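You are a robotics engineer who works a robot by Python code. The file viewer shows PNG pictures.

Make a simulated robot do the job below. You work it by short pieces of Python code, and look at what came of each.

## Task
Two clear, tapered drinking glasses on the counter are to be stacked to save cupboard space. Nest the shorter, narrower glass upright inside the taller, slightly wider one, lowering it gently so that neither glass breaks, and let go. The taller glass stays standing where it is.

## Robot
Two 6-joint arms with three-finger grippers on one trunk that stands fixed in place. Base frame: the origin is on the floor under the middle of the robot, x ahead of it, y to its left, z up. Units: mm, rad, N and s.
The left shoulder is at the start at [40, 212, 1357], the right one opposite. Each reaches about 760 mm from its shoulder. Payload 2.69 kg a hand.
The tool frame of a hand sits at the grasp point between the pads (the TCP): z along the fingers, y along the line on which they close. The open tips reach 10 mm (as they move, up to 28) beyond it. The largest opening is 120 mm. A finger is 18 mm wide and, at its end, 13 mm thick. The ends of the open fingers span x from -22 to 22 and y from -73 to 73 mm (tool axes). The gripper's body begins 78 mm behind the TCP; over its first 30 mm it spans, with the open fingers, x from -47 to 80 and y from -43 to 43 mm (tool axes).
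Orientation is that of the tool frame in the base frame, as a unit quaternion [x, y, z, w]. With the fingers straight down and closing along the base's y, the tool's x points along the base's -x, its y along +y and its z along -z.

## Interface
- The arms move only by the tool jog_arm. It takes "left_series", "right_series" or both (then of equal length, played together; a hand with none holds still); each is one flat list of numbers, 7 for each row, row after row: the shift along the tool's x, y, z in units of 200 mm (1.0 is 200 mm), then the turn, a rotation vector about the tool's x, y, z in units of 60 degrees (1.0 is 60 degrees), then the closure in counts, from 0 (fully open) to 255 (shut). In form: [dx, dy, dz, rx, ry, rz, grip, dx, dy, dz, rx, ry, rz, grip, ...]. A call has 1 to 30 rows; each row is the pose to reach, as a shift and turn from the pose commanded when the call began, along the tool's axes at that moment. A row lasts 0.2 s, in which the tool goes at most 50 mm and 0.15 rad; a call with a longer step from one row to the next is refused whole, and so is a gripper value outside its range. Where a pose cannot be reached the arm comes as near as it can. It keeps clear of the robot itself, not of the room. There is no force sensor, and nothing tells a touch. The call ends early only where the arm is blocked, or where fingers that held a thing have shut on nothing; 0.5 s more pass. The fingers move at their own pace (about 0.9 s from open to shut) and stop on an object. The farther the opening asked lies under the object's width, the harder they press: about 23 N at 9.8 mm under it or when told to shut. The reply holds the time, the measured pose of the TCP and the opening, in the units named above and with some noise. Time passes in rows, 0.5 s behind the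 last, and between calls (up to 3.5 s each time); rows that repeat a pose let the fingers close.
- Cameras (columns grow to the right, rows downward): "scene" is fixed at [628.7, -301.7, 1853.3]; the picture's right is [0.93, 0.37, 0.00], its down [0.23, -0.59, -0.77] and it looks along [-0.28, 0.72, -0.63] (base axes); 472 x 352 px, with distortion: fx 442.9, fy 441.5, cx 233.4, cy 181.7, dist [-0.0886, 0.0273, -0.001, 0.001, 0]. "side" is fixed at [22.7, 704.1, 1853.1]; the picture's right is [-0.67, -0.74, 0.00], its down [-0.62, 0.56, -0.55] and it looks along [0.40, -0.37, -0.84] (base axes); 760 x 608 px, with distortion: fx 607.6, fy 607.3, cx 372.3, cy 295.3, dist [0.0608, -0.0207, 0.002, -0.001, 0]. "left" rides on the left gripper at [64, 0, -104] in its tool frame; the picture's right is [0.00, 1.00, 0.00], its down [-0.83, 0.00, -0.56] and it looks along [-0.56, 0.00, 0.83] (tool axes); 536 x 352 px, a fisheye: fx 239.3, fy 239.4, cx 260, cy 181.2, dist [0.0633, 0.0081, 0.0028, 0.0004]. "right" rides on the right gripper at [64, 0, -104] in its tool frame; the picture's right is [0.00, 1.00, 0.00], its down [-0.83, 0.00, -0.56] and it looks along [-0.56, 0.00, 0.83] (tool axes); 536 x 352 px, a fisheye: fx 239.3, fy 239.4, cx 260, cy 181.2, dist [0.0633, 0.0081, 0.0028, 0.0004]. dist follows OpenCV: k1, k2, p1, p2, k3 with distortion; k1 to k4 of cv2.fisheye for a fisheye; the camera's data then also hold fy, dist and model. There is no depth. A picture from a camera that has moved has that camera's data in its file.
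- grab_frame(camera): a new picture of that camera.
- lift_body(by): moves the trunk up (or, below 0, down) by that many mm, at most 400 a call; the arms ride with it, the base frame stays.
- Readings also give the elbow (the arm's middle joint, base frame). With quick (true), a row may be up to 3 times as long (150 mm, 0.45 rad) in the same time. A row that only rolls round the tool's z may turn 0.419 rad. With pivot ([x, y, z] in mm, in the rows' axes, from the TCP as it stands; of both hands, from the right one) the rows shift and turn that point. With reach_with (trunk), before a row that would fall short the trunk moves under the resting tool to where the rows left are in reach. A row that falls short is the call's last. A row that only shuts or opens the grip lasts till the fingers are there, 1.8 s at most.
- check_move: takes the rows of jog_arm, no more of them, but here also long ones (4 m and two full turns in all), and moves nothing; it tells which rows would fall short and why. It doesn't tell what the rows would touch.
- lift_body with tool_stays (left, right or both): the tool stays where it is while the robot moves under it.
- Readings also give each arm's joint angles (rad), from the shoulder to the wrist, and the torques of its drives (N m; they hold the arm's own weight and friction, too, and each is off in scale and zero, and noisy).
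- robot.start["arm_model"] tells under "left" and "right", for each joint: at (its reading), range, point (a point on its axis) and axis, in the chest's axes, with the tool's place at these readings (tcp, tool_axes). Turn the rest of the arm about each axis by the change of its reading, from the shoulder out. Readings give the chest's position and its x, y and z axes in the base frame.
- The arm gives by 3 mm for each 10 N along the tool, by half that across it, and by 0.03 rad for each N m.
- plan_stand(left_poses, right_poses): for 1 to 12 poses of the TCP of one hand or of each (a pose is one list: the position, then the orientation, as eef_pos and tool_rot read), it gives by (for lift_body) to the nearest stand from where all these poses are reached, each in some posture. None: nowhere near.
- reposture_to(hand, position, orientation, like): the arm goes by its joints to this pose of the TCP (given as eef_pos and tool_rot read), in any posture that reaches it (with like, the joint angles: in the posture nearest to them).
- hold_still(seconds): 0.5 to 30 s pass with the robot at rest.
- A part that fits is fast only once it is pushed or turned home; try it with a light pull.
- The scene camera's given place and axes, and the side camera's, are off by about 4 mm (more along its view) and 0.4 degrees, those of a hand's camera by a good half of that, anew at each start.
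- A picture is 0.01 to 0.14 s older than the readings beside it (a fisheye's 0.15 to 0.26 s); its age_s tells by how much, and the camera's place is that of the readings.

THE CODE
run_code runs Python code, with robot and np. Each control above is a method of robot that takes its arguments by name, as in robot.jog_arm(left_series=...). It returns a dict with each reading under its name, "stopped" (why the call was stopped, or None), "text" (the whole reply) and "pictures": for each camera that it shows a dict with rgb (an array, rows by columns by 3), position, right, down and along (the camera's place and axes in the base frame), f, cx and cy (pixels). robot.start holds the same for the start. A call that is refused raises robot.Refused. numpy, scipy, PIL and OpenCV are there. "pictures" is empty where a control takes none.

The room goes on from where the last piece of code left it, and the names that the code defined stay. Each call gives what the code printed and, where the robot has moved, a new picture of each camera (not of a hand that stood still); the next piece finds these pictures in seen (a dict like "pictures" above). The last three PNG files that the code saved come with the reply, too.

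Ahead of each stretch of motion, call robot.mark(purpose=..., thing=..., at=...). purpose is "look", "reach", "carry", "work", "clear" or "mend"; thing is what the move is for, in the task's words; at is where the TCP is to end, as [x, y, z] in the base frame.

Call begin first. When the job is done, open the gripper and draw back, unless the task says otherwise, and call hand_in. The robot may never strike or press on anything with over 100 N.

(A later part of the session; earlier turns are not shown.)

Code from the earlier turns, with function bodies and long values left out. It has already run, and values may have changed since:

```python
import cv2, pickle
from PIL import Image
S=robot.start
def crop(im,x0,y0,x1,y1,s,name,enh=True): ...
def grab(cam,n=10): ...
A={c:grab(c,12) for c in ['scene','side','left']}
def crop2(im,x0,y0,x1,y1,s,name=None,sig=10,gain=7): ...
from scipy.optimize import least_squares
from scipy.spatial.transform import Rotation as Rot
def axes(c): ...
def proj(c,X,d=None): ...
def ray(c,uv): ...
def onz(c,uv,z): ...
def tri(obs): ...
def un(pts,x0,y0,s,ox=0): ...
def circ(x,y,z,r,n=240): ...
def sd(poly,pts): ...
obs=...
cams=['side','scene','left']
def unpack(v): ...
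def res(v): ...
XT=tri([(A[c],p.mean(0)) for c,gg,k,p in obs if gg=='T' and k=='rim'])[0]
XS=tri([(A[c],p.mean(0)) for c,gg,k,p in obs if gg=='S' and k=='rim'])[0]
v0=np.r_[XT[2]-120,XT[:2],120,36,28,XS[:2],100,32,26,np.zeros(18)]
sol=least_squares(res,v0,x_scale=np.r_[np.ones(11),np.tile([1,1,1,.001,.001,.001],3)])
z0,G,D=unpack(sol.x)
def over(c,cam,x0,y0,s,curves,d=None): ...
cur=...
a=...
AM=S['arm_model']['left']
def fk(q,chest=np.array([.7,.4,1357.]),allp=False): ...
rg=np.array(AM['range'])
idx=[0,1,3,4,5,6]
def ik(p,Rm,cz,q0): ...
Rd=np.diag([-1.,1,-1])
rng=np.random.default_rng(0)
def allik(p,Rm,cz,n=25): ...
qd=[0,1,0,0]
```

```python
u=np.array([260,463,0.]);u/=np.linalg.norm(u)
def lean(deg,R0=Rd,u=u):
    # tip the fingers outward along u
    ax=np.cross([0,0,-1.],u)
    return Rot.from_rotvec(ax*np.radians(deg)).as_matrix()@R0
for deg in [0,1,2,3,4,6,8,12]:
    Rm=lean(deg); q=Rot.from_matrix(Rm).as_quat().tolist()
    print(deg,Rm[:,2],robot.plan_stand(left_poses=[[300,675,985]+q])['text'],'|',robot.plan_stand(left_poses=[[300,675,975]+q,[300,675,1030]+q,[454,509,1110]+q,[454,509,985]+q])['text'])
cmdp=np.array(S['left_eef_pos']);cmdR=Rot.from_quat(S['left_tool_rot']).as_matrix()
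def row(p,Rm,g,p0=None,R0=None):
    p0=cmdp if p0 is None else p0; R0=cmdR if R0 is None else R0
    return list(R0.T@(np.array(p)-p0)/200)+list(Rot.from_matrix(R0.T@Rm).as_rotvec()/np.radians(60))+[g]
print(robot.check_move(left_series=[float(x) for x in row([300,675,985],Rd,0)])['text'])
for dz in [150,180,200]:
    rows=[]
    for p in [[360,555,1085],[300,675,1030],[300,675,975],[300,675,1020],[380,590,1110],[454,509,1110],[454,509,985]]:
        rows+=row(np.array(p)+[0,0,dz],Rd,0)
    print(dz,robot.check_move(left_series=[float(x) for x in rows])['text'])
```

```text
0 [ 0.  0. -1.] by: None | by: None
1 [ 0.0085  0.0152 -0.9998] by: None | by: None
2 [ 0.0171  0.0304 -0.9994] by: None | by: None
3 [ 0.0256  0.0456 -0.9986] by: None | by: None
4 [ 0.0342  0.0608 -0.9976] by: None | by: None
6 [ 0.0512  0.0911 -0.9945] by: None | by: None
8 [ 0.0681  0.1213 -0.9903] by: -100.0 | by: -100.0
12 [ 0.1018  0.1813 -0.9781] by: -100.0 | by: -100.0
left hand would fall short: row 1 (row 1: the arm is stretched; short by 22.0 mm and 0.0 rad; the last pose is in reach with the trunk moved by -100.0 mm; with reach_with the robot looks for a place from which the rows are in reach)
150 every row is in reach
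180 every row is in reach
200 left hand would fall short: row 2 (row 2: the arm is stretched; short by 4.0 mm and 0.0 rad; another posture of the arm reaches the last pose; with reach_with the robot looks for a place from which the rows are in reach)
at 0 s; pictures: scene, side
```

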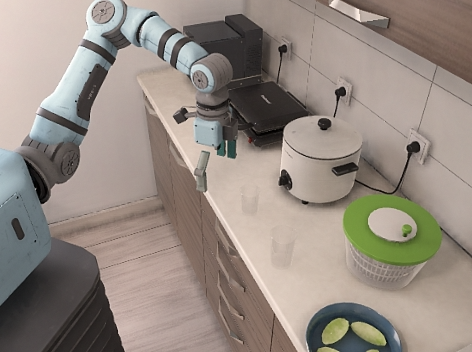

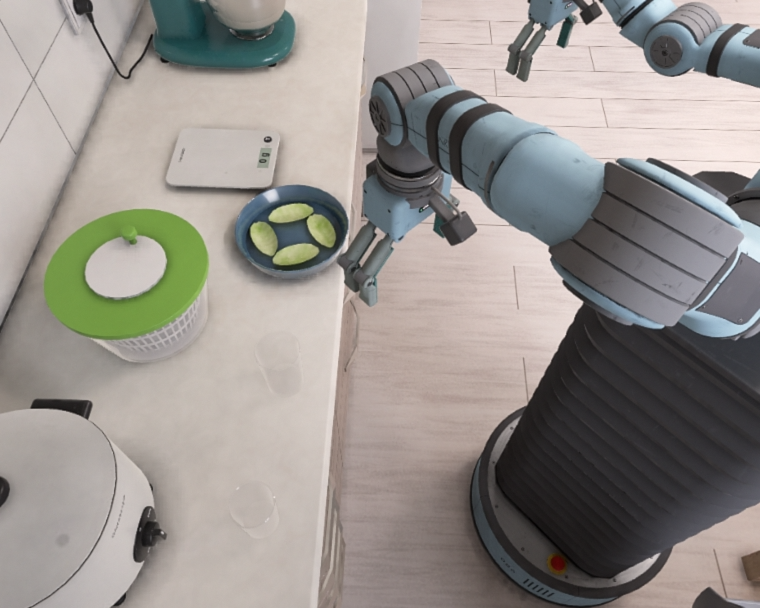

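```python
robot.mark(purpose="reach",thing="shorter, narrower glass",at=[315,386,1116])
r=robot.lift_body(by=-165)
print(r['text'])
B=grab('left',12)
Image.fromarray(cv2.resize(B['rgb'].astype(np.uint8),None,fx=2,fy=2,interpolation=cv2.INTER_CUBIC)).save('a.png')
```

```text
clock: 2.6
left_eef_pos: [315.6, 385.5, 1115.2]
left_tool_rot: [0.001, 1.0, -0.002, 0.002]
left_width: 119.8
left_joint angles: [-0.082, 2.335, 0.0, 1.906, 2.288, -1.258, 0.251]
left_joint torques: [7.26, 6.96, 0.95, -1.32, -0.17, 0.03, 0.09]
left_elbow: [81.2, 424.2, 1394.0]
right_eef_pos: [553.0, -212.4, 971.0]
right_tool_rot: [-0.001, 1.0, -0.001, -0.001]
right_width: 120.0
right_joint angles: [1.216, 0.0, 0.0, 0.791, 0.0, -2.009, 0.0]
right_joint torques: [16.65, -2.05, -0.07, 5.41, -0.04, 0.11, 0.0]
right_elbow: [325.3, -212.4, 1116.5]
trunk travel left (down, up): [-319.0, 179.0]
chest position: [0.2, -0.9, 1192.9]
chest axes: [[1.0, 0.0, 0.0001], [0.0, 1.0, 0.0], [-0.0001, 0.0, 1.0]]
at 3 s; pictures: scene, right, left, side, a.png
```

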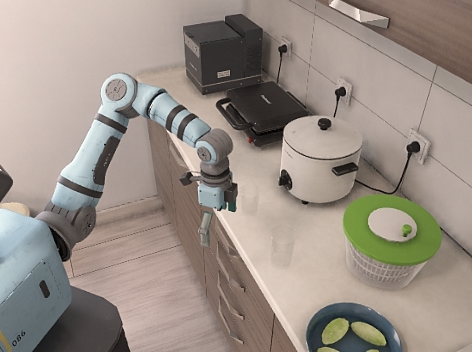

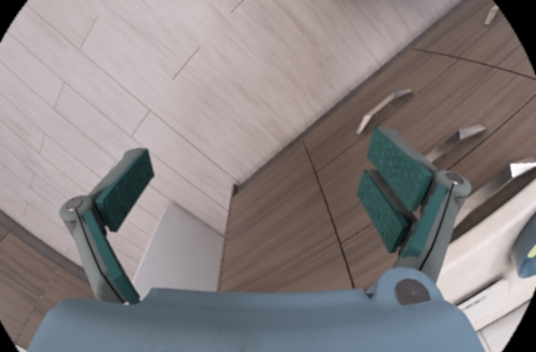

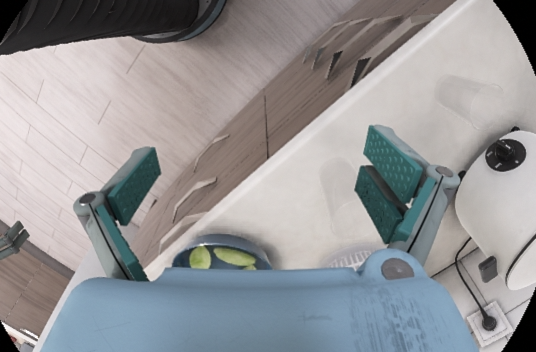

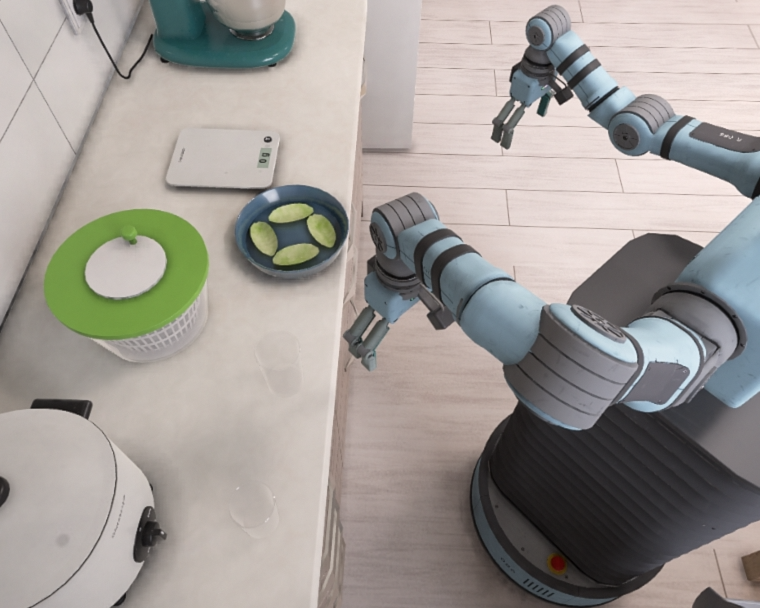

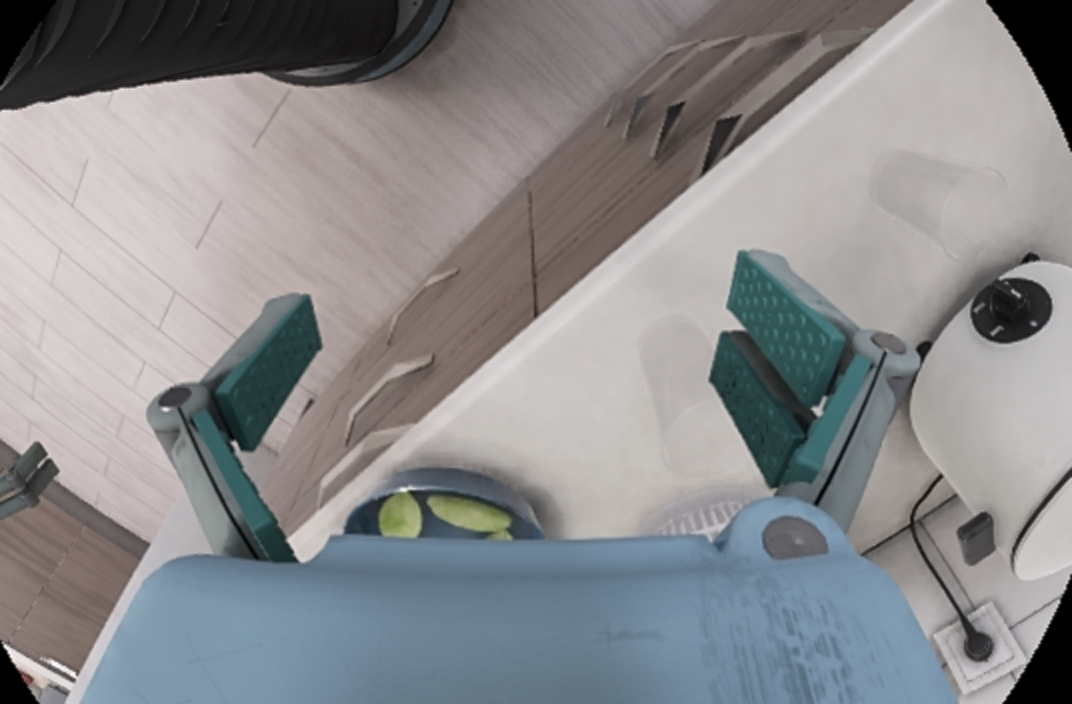

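```python
def pose(r): return np.array(r['left_eef_pos']),Rot.from_quat(r['left_tool_rot']).as_matrix()
cmdp=np.array([315.5,385.4,1115.5]); cmdR=pose(r)[1]
from scipy.spatial.transform import Slerp
def ease(n):
    t=np.arange(1,n+1)/n; return t*t*(3-2*t)
def play(ps,Rs,gs,check=False):
    global cmdp,cmdR,last
    rows=[]
    for p,Rm,g in zip(ps,Rs,gs): rows+=row(p,Rm,g)
    rows=[float(x) for x in rows]
    if check: return robot.check_move(left_series=rows)['text']
    last=robot.jog_arm(left_series=rows)
    cmdp=np.array(ps[-1],float);cmdR=Rs[-1]
    print('stopped',last['stopped'],'cmd',cmdp)
    for k in ['clock','left_eef_pos','left_tool_rot','left_width','left_joint angles','left_joint torques','chest position']: print(k,last[k])
    return last
def line(p,Rm,g,n,g0=None,check=False):
    s=ease(n); sl=Slerp([0,1],Rot.from_matrix([cmdR,Rm]))
    gs=[g]*n if g0 is None else [round(g0+(g-g0)*k) for k in np.arange(1,n+1)/n]
    return play([cmdp+(np.array(p)-cmdp)*k for k in s],[sl(k).as_matrix() for k in s],gs,check)
print(line([378,535,1070],Rd,0,7,check=True))
robot.mark(purpose="reach",thing="shorter, narrower glass",at=[378,535,1070])
r=line([378,535,1070],Rd,0,7)
C=grab('left',20)
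crop2(C['rgb'],180,100,300,250,7,'a.png',gain=8)
crop(C['rgb'],180,100,300,250,7,'b.png')
```

```text
every row is in reach
stopped None cmd [ 378.  535. 1070.]
clock 4.4
left_eef_pos [377.9, 534.2, 1068.0]
left_tool_rot [0.0, 1.0, -0.001, -0.002]
left_width 119.8
left_joint angles [-0.565, 2.257, 0.0, 1.145, 2.396, -1.306, -0.339]
left_joint torques [11.23, 8.53, 0.89, -1.77, -0.12, 0.0, 0.07]
chest position [0.5, -0.7, 1192.9]
at 4 s; pictures: scene, left, side, a.png, b.png
```

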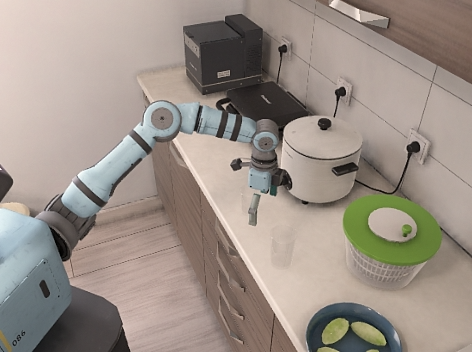

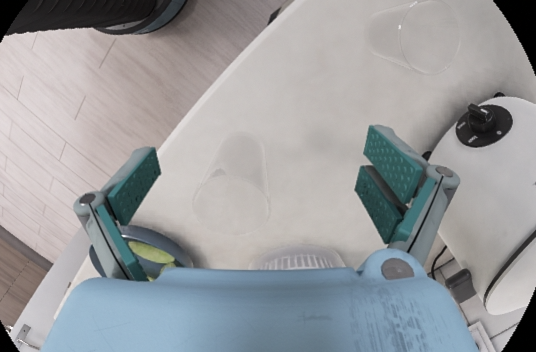

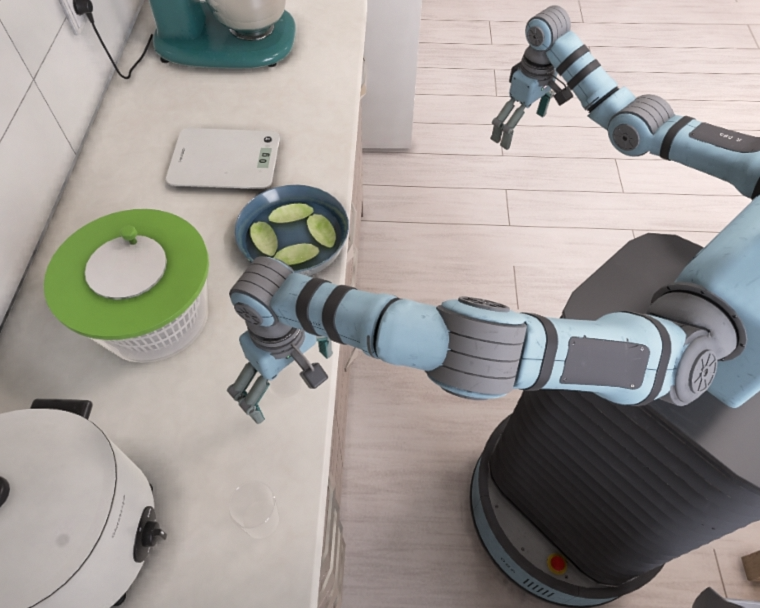

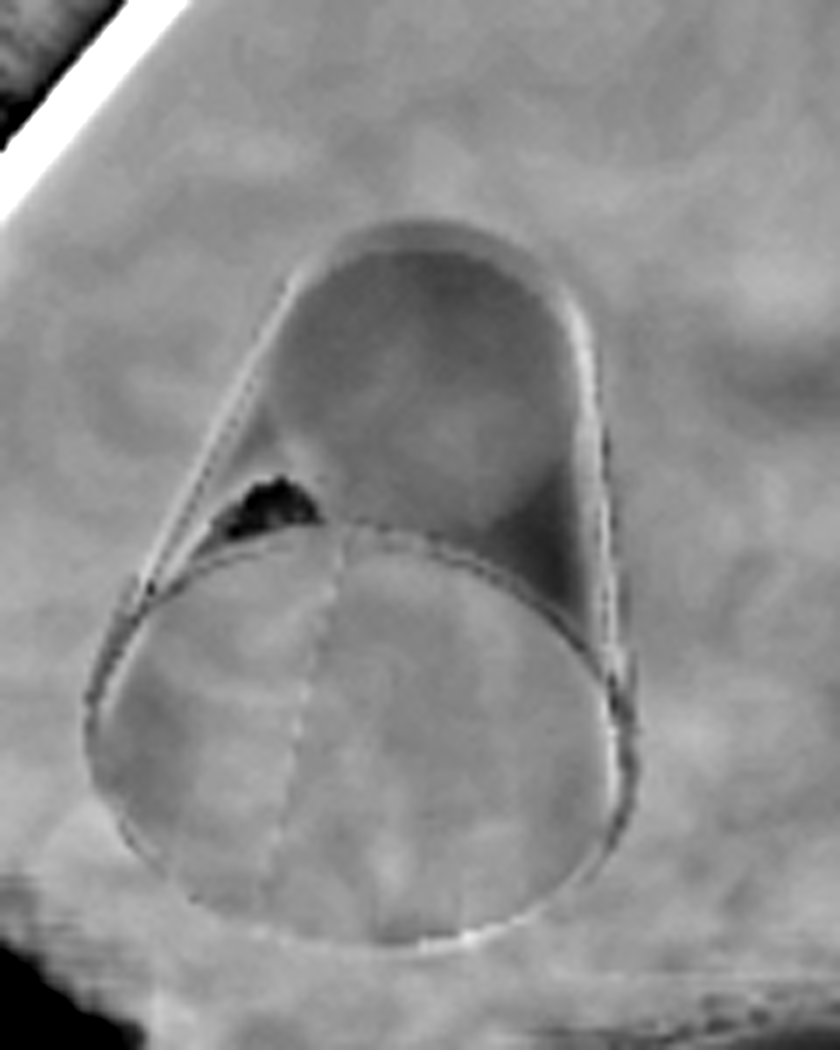

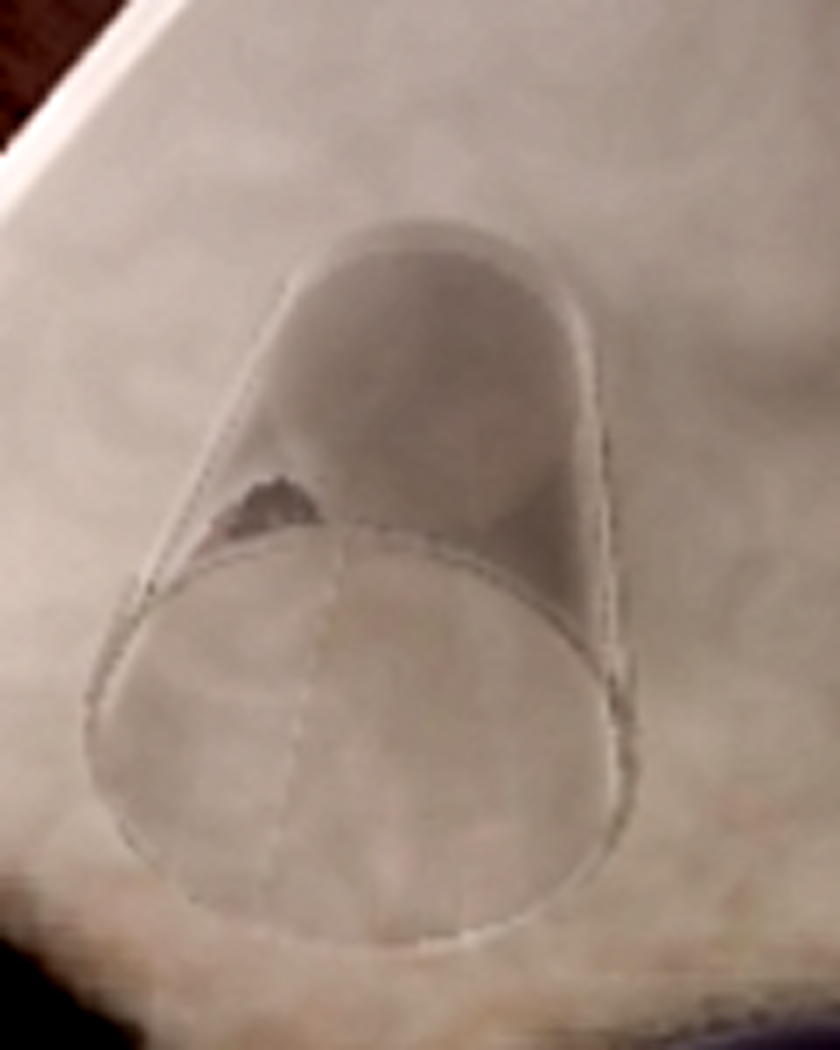

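```python
crop2(C['rgb'],355,0,475,90,9,'a.png',gain=7)
crop2(B['rgb'],425,65,515,140,11,'b.png',gain=6)
crop2(B['rgb'],310,148,390,248,10,'c.png',gain=6)
print(C['position'],B['position'])
```

```text
[ 314.2  534.8 1173. ] [ 251.1  386.5 1221.1]
at 4 s; pictures: a.png, b.png, c.png
```

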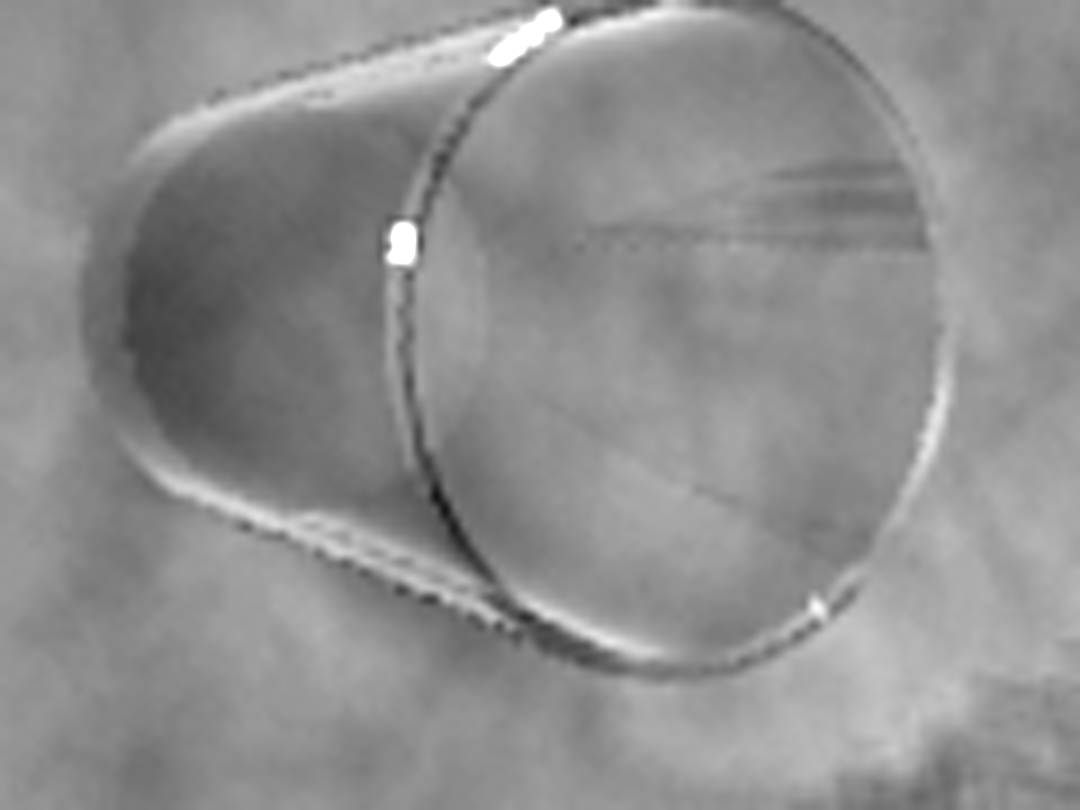

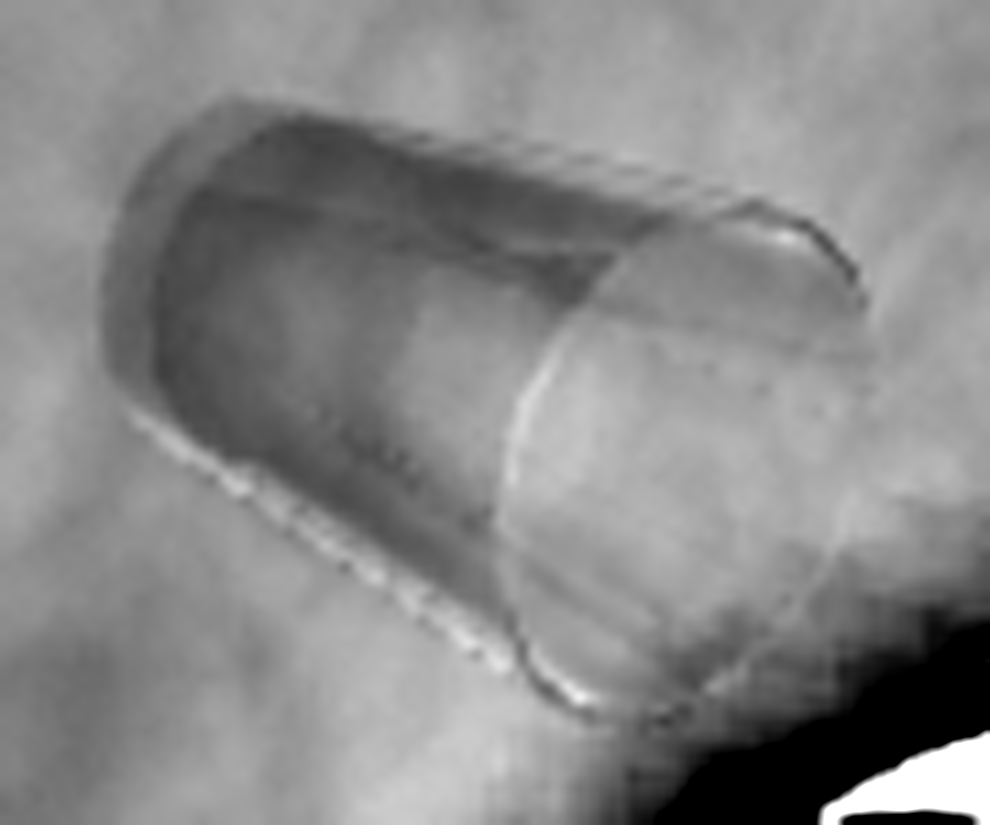

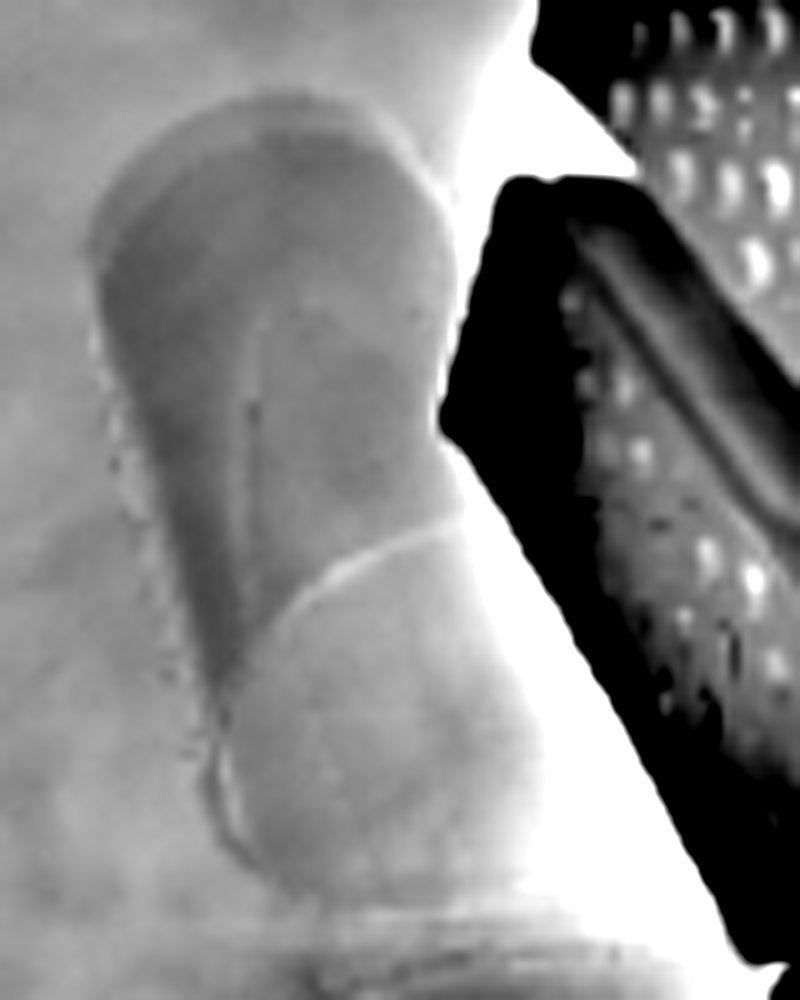

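```python
V={'side':A['side'],'scene':A['scene'],'left':A['left'],'B':B,'C':C}
obs2=list(obs)+[
('C','T','rim',un([(84,735),(95,785),(125,845),(190,905),(290,942),(380,952),(470,946),(540,915),(600,872),(630,820),(640,760),(560,600),(490,555),(420,531),(340,523),(260,535)],180,100,7)),
('C','T','rimin',un([(200,579),(260,553),(330,541),(410,546),(480,571),(545,617),(590,665),(620,765),(612,825),(103,740),(400,941)],180,100,7)),
('C','T','base',un([(325,248),(370,224),(420,217),(470,224),(520,248)],180,100,7)),
('C','T','sil',un([(288,285),(240,372),(200,448),(160,528),(125,598),(592,330),(604,420),(615,520),(625,620)],180,100,7)),
('C','T','floor',un([(340,265),(400,250),(460,255),(510,278),(550,315),(290,320),(273,385),(295,445),(550,468),(510,508)],180,100,7)),
('C','S','rim',un([(384,300),(388,390),(410,480),(400,200),(440,122),(600,668),(680,684),(760,665),(850,605),(915,500),(950,400),(955,300),(930,170),(880,80),(810,15)],355,0,9)),
('C','S','rimin',un([(414,310),(420,410),(450,505),(490,565),(428,205),(470,125),(720,662),(800,615),(900,495),(932,390),(935,270),(895,135),(830,52)],355,0,9)),
('C','S','base',un([(120,168),(90,225),(78,295),(88,375),(120,445)],355,0,9)),
('C','S','sil',un([(210,102),(300,68),(400,38),(480,14),(230,525),(330,562),(420,597),(510,634)],355,0,9)),
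('C','S','floor',un([(180,165),(140,225),(125,310),(145,400),(190,462),(470,220),(488,300),(475,390)],355,0,9)),
('B','S','rim',un([(760,200),(820,228),(868,295),(880,370),(850,520),(800,610),(740,680),(670,722),(600,725),(540,690),(497,570),(495,490),(512,400),(560,320),(630,245)],425,65,11)),
('B','S','base',un([(225,99),(170,135),(122,205),(100,290),(108,370)],425,65,11)),
('B','S','sil',un([(330,108),(500,140),(660,175),(230,496),(345,570),(470,655)],425,65,11)),
('B','S','floor',un([(270,128),(210,170),(168,240),(152,320),(165,390)],425,65,11)),
('B','T','rim',un([(204,780),(222,845),(270,890),(350,918),(440,912),(280,610),(340,562),(420,524)],310,148,10)),
('B','T','base',un([(86,240),(110,180),(170,125),(240,95),(300,90),(360,105)],310,148,10)),
('B','T','sil',un([(90,340),(110,450),(140,570),(165,680)],310,148,10)),
]
def unpack2(v,views):
    G={'T':v[1:6],'S':v[6:11]}; D={'side':v[11:17],'scene':v[17:23],'hand':v[23:29]}
    w,fT,fS=v[29:32]
    E={c:v[32+6*i:38+6*i] for i,c in enumerate(views)}
    return v[0],G,D,w,{'T':fT,'S':fS},E
def curve(kind,cam,d,g,z0,w,fl):
    x,y,h,rt,rb=g
    if kind=='rim': return proj(cam,circ(x,y,z0+h-.7,rt,120),d)
    if kind=='rimin': return proj(cam,circ(x,y,z0+h-.7,rt-w,120),d)
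    if kind=='base': return proj(cam,circ(x,y,z0,rb,120),d)
    if kind=='floor': return proj(cam,circ(x,y,z0+fl,rb+(rt-rb)*fl/h-w,120),d)
    p=np.vstack([curve(k,cam,d,g,z0,w,fl) for k in ('rim','base')])
    from scipy.spatial import ConvexHull
    hv=ConvexHull(p).vertices; return p[np.r_[hv,hv[0]]]
def fit(obs2,views,v0):
    def res2(v):
        z0,G,D,w,F,E=unpack2(v,views); r=[]
        for c,g,k,p in obs2:
            d=D[c] if c in D else D['hand']+E[c]
            r+=list(sd(curve(k,V[c],d,G[g],z0,w,F[g]),p)/0.5)
        for c in D:
            s=0.6 if c=='hand' else 1
            r+=list(D[c][:3]/(np.array([2.5,2.5,4])*s))+list(D[c][3:]/(0.0045*s))
        for c in E: r+=list(E[c][:3]/0.7)+list(E[c][3:]/0.002)
        return np.array(r)
    xs=np.r_[np.ones(11),np.tile([1,1,1,.001,.001,.001],3),1,1,1,np.tile([1,1,1,.001,.001,.001],len(views))]
    s=least_squares(res2,v0,x_scale=xs,loss='soft_l1',max_nfev=25)
    for a in unpack2(s.x,views): print(a)
    print(s.cost,len(s.fun)); sg=np.sqrt(np.diag(np.linalg.inv(s.jac.T@s.jac))); print(sg[:11],sg[29:32])
    return s
views=['left','B','C']
sol2=fit(obs2,views,np.r_[sol.x,2,7,7,np.zeros(18)])
z0,G,D,w,F,E=unpack2(sol2.x,views)
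def ov(name,c,x0,y0,x1,y1,s,gs='TS'):
    im=np.ascontiguousarray(crop2(V[c]['rgb'],x0,y0,x1,y1,s)); d=D[c] if c in D else D['hand']+E.get(c,0)
    for g in gs:
        for k,col in [('rim',(255,0,0)),('rimin',(255,255,0)),('sil',(0,255,0)),('floor',(0,0,255))]:
            p=(curve(k,V[c],d,G[g],z0,w,F[g])-[x0,y0]+.5)*s-.5
            cv2.polylines(im,[np.round(p*16).astype(np.int32)],False,col,1,cv2.LINE_AA,4)
    Image.fromarray(im).save(name)
ov('a.png','C',180,100,300,250,7);ov('b.png','C',355,0,475,90,9)
```

```text
898.0941337706439
{'T': array([452.0712, 507.0394, 112.1445,  35.8364,  30.2051]), 'S': array([298.9312, 672.2972,  86.4555,  32.3735,  26.9702])}
{'side': array([ 1.3532,  2.6976,  2.9172, -0.0029, -0.0026, -0.0007]), 'scene': array([-0.3021, -0.6536,  0.882 , -0.0007, -0.0001, -0.0011]), 'hand': array([-0.1095,  1.1832, -0.0815, -0.0021,  0.0019,  0.0023])}
2.6214260328285595
{'T': np.float64(8.867263832270115), 'S': np.float64(10.085178227826104)}
{'left': array([-0.3508,  0.2952, -1.2814, -0.0001, -0.0002, -0.0007]), 'B': array([ 0.5549,  0.0062,  0.7796, -0.0001, -0.0005, -0.    ]), 'C': array([-0.1482, -0.0764,  0.0872, -0.0007,  0.0023,  0.003 ])}
62.46612483064376 291
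[2.8418 2.0794 1.6221 0.8886 0.1773 0.3048 2.0587 1.8415 0.6969 0.179  0.2664] [0.1291 1.2029 0.7619]
at 4 s; pictures: a.png, b.png
```

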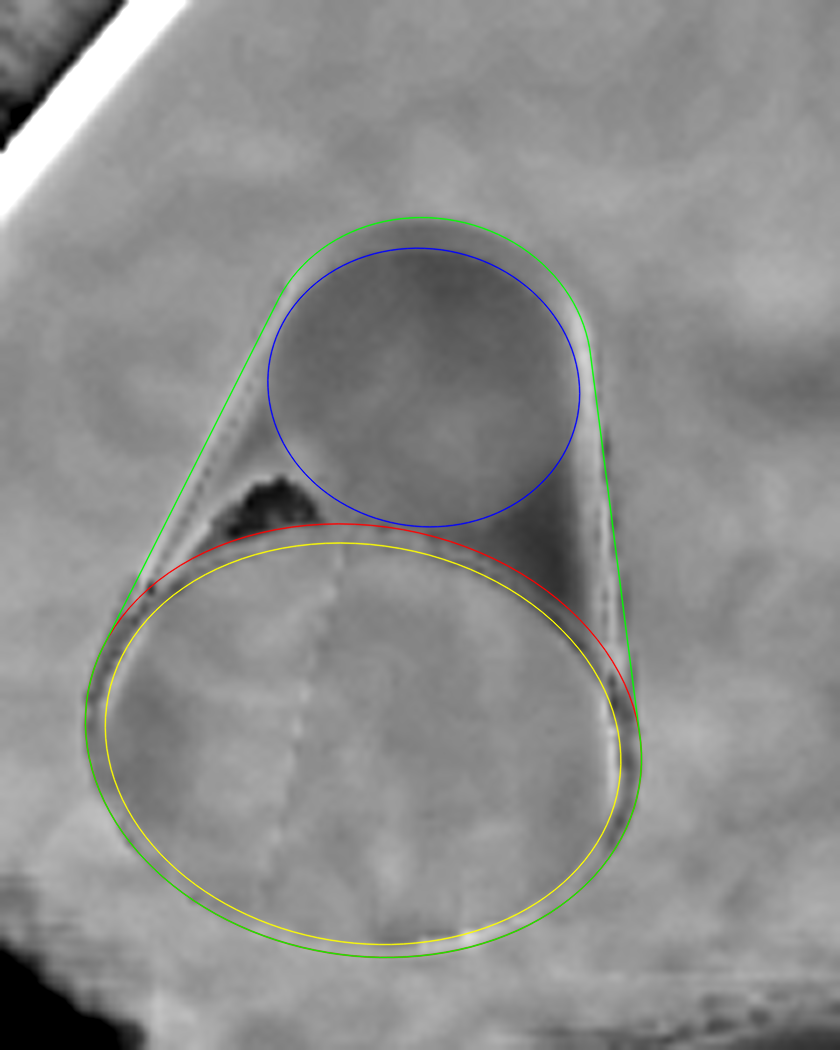

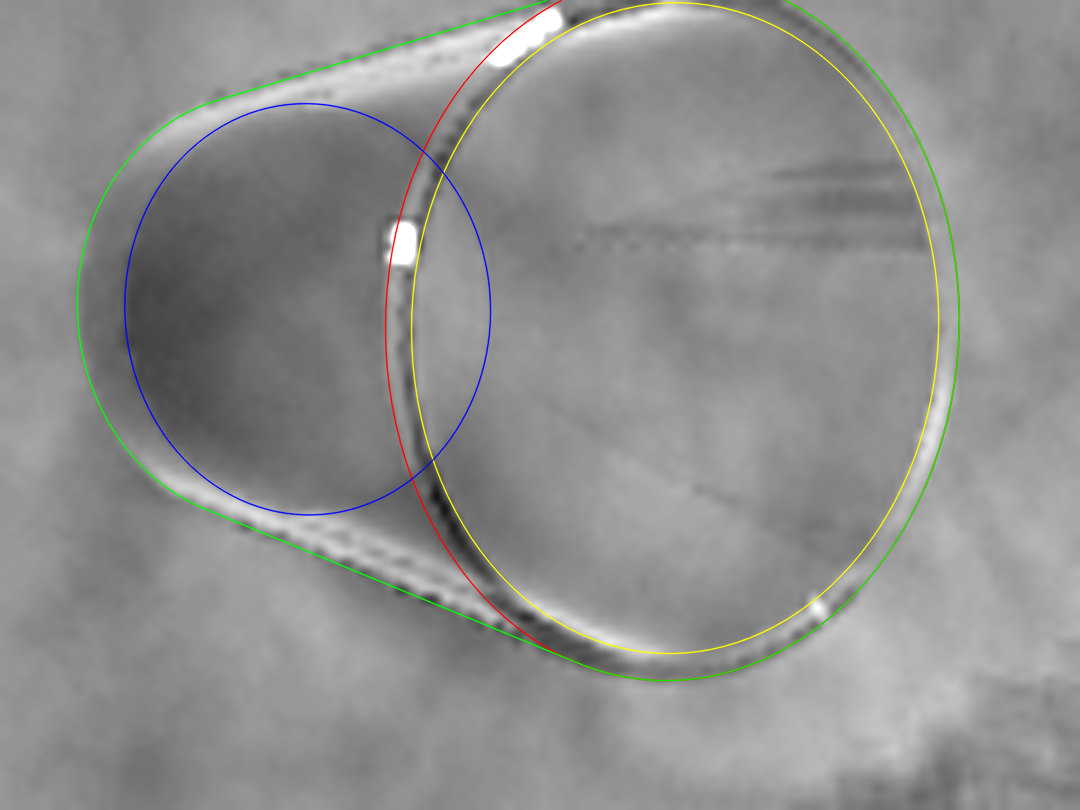

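```python
HC={'position':np.array([64.,0,-104]),'right':np.array([0,1.,0]),'down':np.array([-.8305,0,-.557]),'along':np.array([-.557,0,.8305]),'f':239.3,'fy':239.4,'cx':260.,'cy':181.2,'dist':C['dist'],'model':'fisheye'}
pp,RR=pose(r)
print([RR.T@C[k] for k in ['right','down','along']],RR.T@(C['position']-pp))
pp,RR=pose(S)
print([RR.T@A['left'][k] for k in ['right','down','along']],RR.T@(A['left']['position']-pp))
def rect(im,x,y0,y1,za,zb,s=10,d=None):
    ys=np.arange(y0,y1,1/s);zs=np.arange(za,zb,1/s)
    Y,Z=np.meshgrid(ys,zs)
    uv=proj(HC,np.c_[np.full(Y.size,x),Y.ravel(),Z.ravel()],d).reshape(*Y.shape,2).astype(np.float32)
    o=np.clip(cv2.remap(im.astype(np.float32),uv[...,0],uv[...,1],cv2.INTER_CUBIC),0,255).astype(np.uint8)
    for y in range(int(np.ceil(y0/10))*10,y1,10):
        cv2.line(o,((y-y0)*s,0),((y-y0)*s,o.shape[0]),(255,0,0),1);cv2.putText(o,str(y),((y-y0)*s+2,14),0,.5,(255,0,0))
    for z in range(int(np.ceil(za/10))*10,zb,10):
        cv2.line(o,(0,(z-za)*s),(o.shape[1],(z-za)*s),(255,0,0),1);cv2.putText(o,str(z),(2,(z-za)*s-3),0,.5,(255,0,0))
    return o
Image.fromarray(np.hstack([rect(C['rgb'],9,-95,-35,-65,25),rect(C['rgb'],22,35,95,-65,25)])).save('a.png')
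```

```text
[array([-0.0044,  1.    , -0.0007]), array([-0.8323, -0.0041, -0.5544]), array([-0.5544, -0.0017,  0.8323])] [  64.1195    0.3903 -104.7454]
[array([-0.0013,  1.    , -0.0021]), array([-0.8327, -0.0023, -0.5537]), array([-0.5537,  0.0011,  0.8327])] [  62.7866   -0.3393 -103.4517]
at 4 s; pictures: a.png
```

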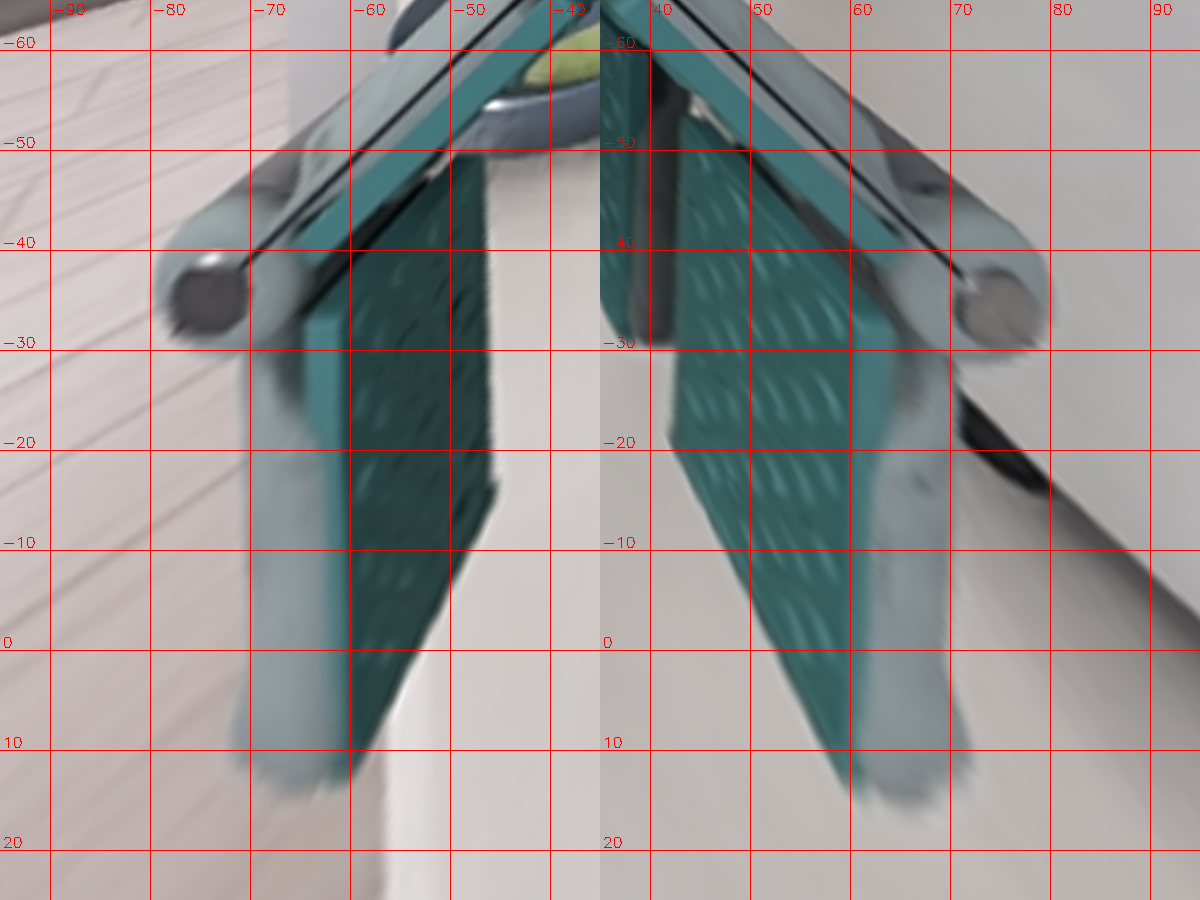

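```python
print(line([299,668.5,1030],Rd,244,7,g0=0,check=True))
robot.mark(purpose="reach",thing="shorter, narrower glass",at=[299,668.5,1030])
r=line([299,668.5,1030],Rd,244,7,g0=0)
H=grab('left',20); V['H']=H
print(H['position'],H['along'],H['right'])
crop2(H['rgb'],190,70,340,240,6,'a.png',gain=6)
crop(H['rgb'],190,70,340,240,6,'b.png',False)
Hs=grab('scene',12); Hd=grab('side',12)
Image.fromarray(np.hstack([crop(Hs['rgb'],215,130,290,225,9,None),crop(Hd['rgb'],205,455,295,550,9,None)])).save('c.png')
```

```text
every row is in reach
stopped None cmd [ 299.   668.5 1030. ]
clock 6.3
left_eef_pos [298.0, 669.8, 1028.8]
left_tool_rot [-0.001, 1.0, -0.001, -0.001]
left_width 5.9
left_joint angles [-0.853, 2.04, 0.0, 0.538, 2.51, -1.443, -0.881]
left_joint torques [9.45, 9.32, 0.94, -2.01, -0.12, 0.02, 0.08]
chest position [0.7, -0.6, 1192.9]
[ 234.3  669.3 1133.6] [ 0.5542 -0.0026 -0.8324] [ 0.0033  1.     -0.0009]
at 6 s; pictures: scene, left, side, a.png, b.png, c.png
```

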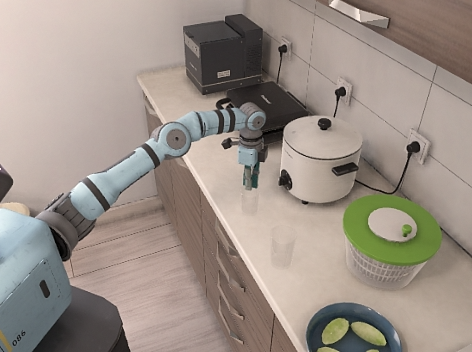

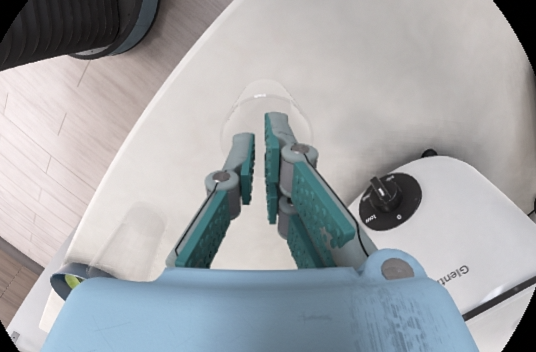

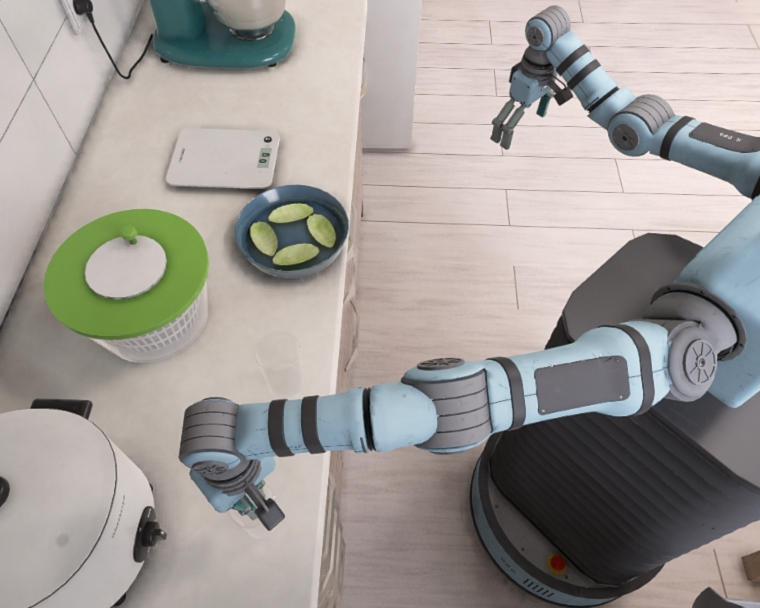

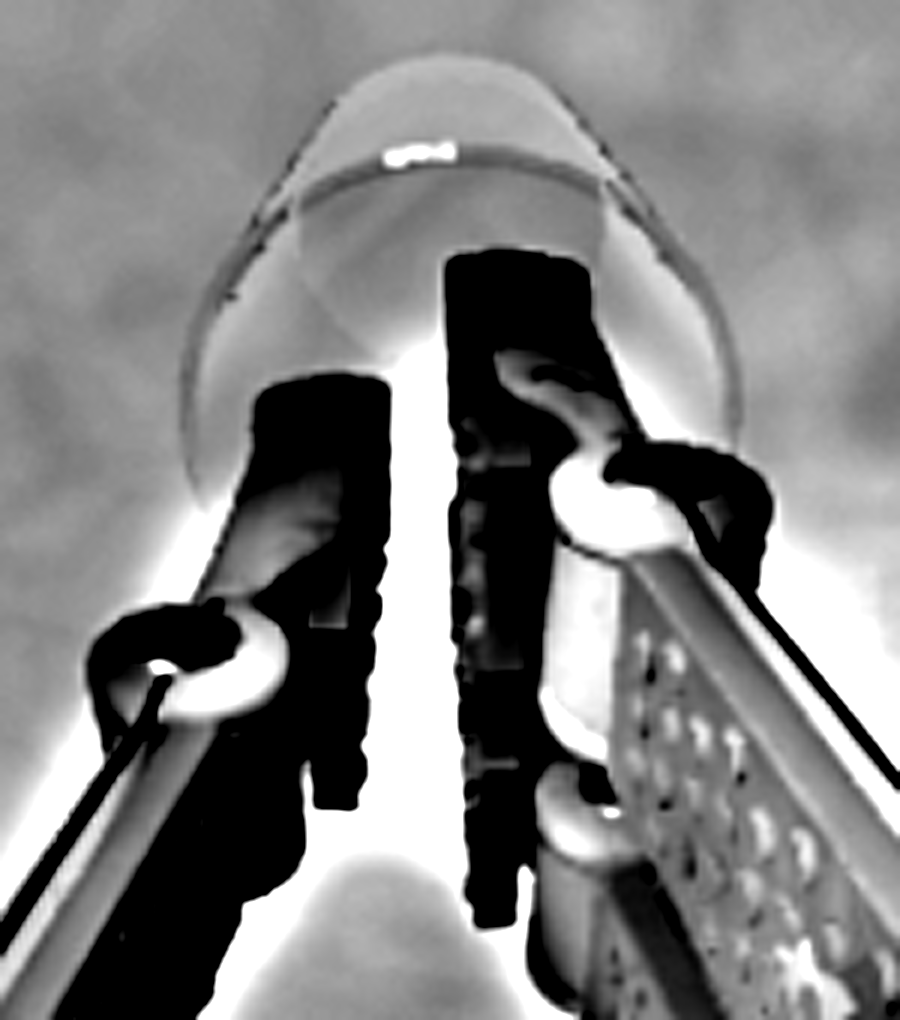

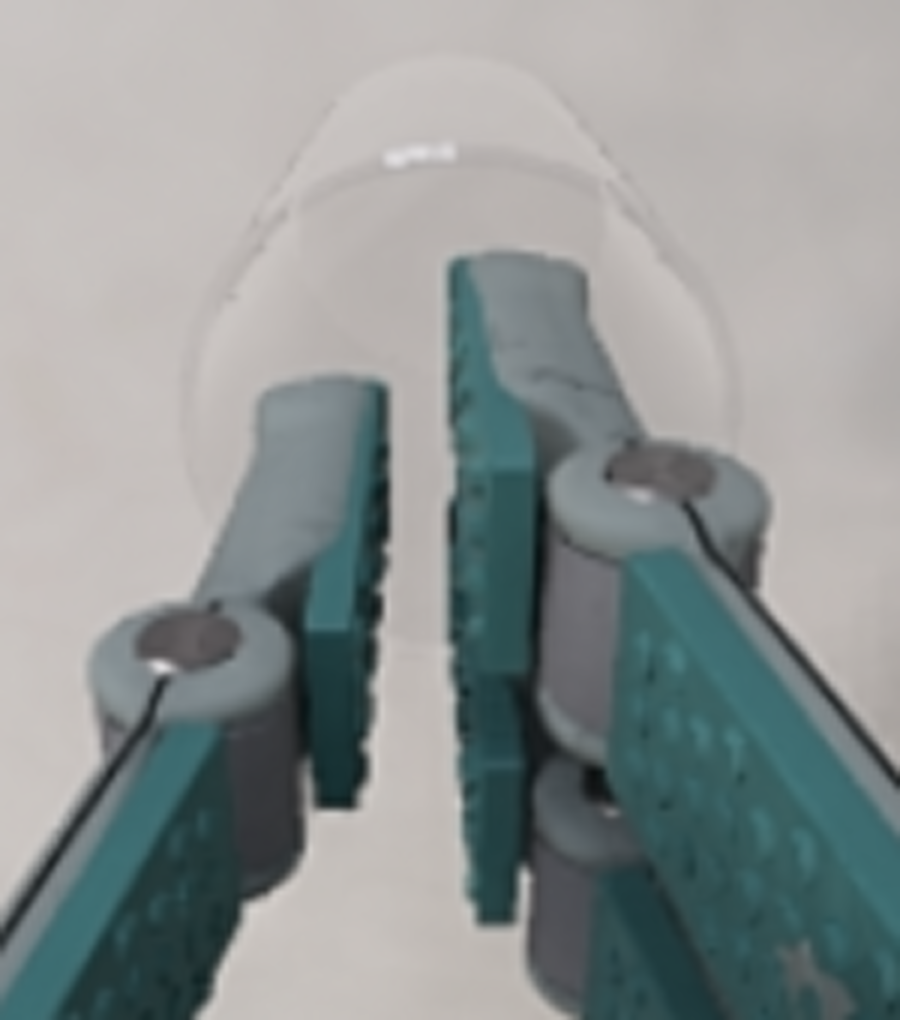

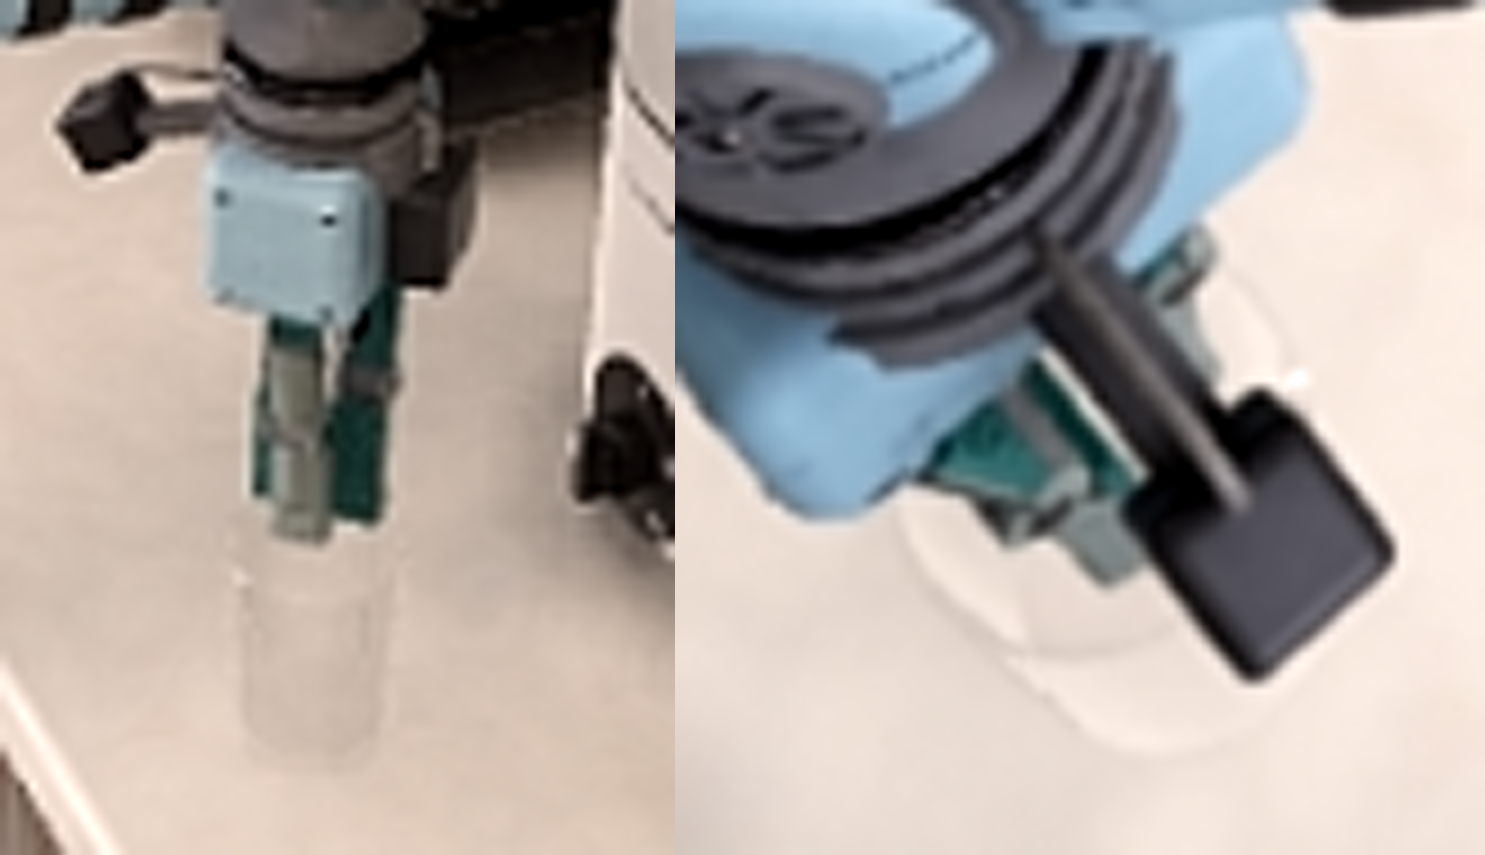

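```python
def crop3(im,x0,y0,x1,y1,s,name=None,gain=7,thr=150):
    g=np.asarray(im).astype(np.float32).mean(2); im=np.asarray(im).astype(np.float32)
    m=((im[...,0]>thr)&(im[...,0]>=im[...,2]-2)).astype(np.float32)
    b=cv2.GaussianBlur(g*m,(0,0),14)/(cv2.GaussianBlur(m,(0,0),14)+1e-6)
    c=np.clip(((g-b)*gain+140)[y0:y1,x0:x1],-20,275)
    c=np.clip(cv2.resize(c,None,fx=s,fy=s,interpolation=cv2.INTER_CUBIC),0,255).astype(np.uint8)
    c=np.dstack([c]*3)
    if name: Image.fromarray(c).save(name)
    return c
Image.fromarray(np.hstack([rect(H['rgb'],9,-45,5,-50,40),rect(H['rgb'],22,-5,45,-50,40)])).save('a.png')
crop3(H['rgb'],75,190,180,285,9,'b.png')
Image.fromarray(np.hstack([crop(C['rgb'],95,135,175,235,9,None,False),crop(C['rgb'],345,115,435,215,9,None,False)])).save('c.png')
```

```text
at 6 s; pictures: a.png, b.png, c.png
```

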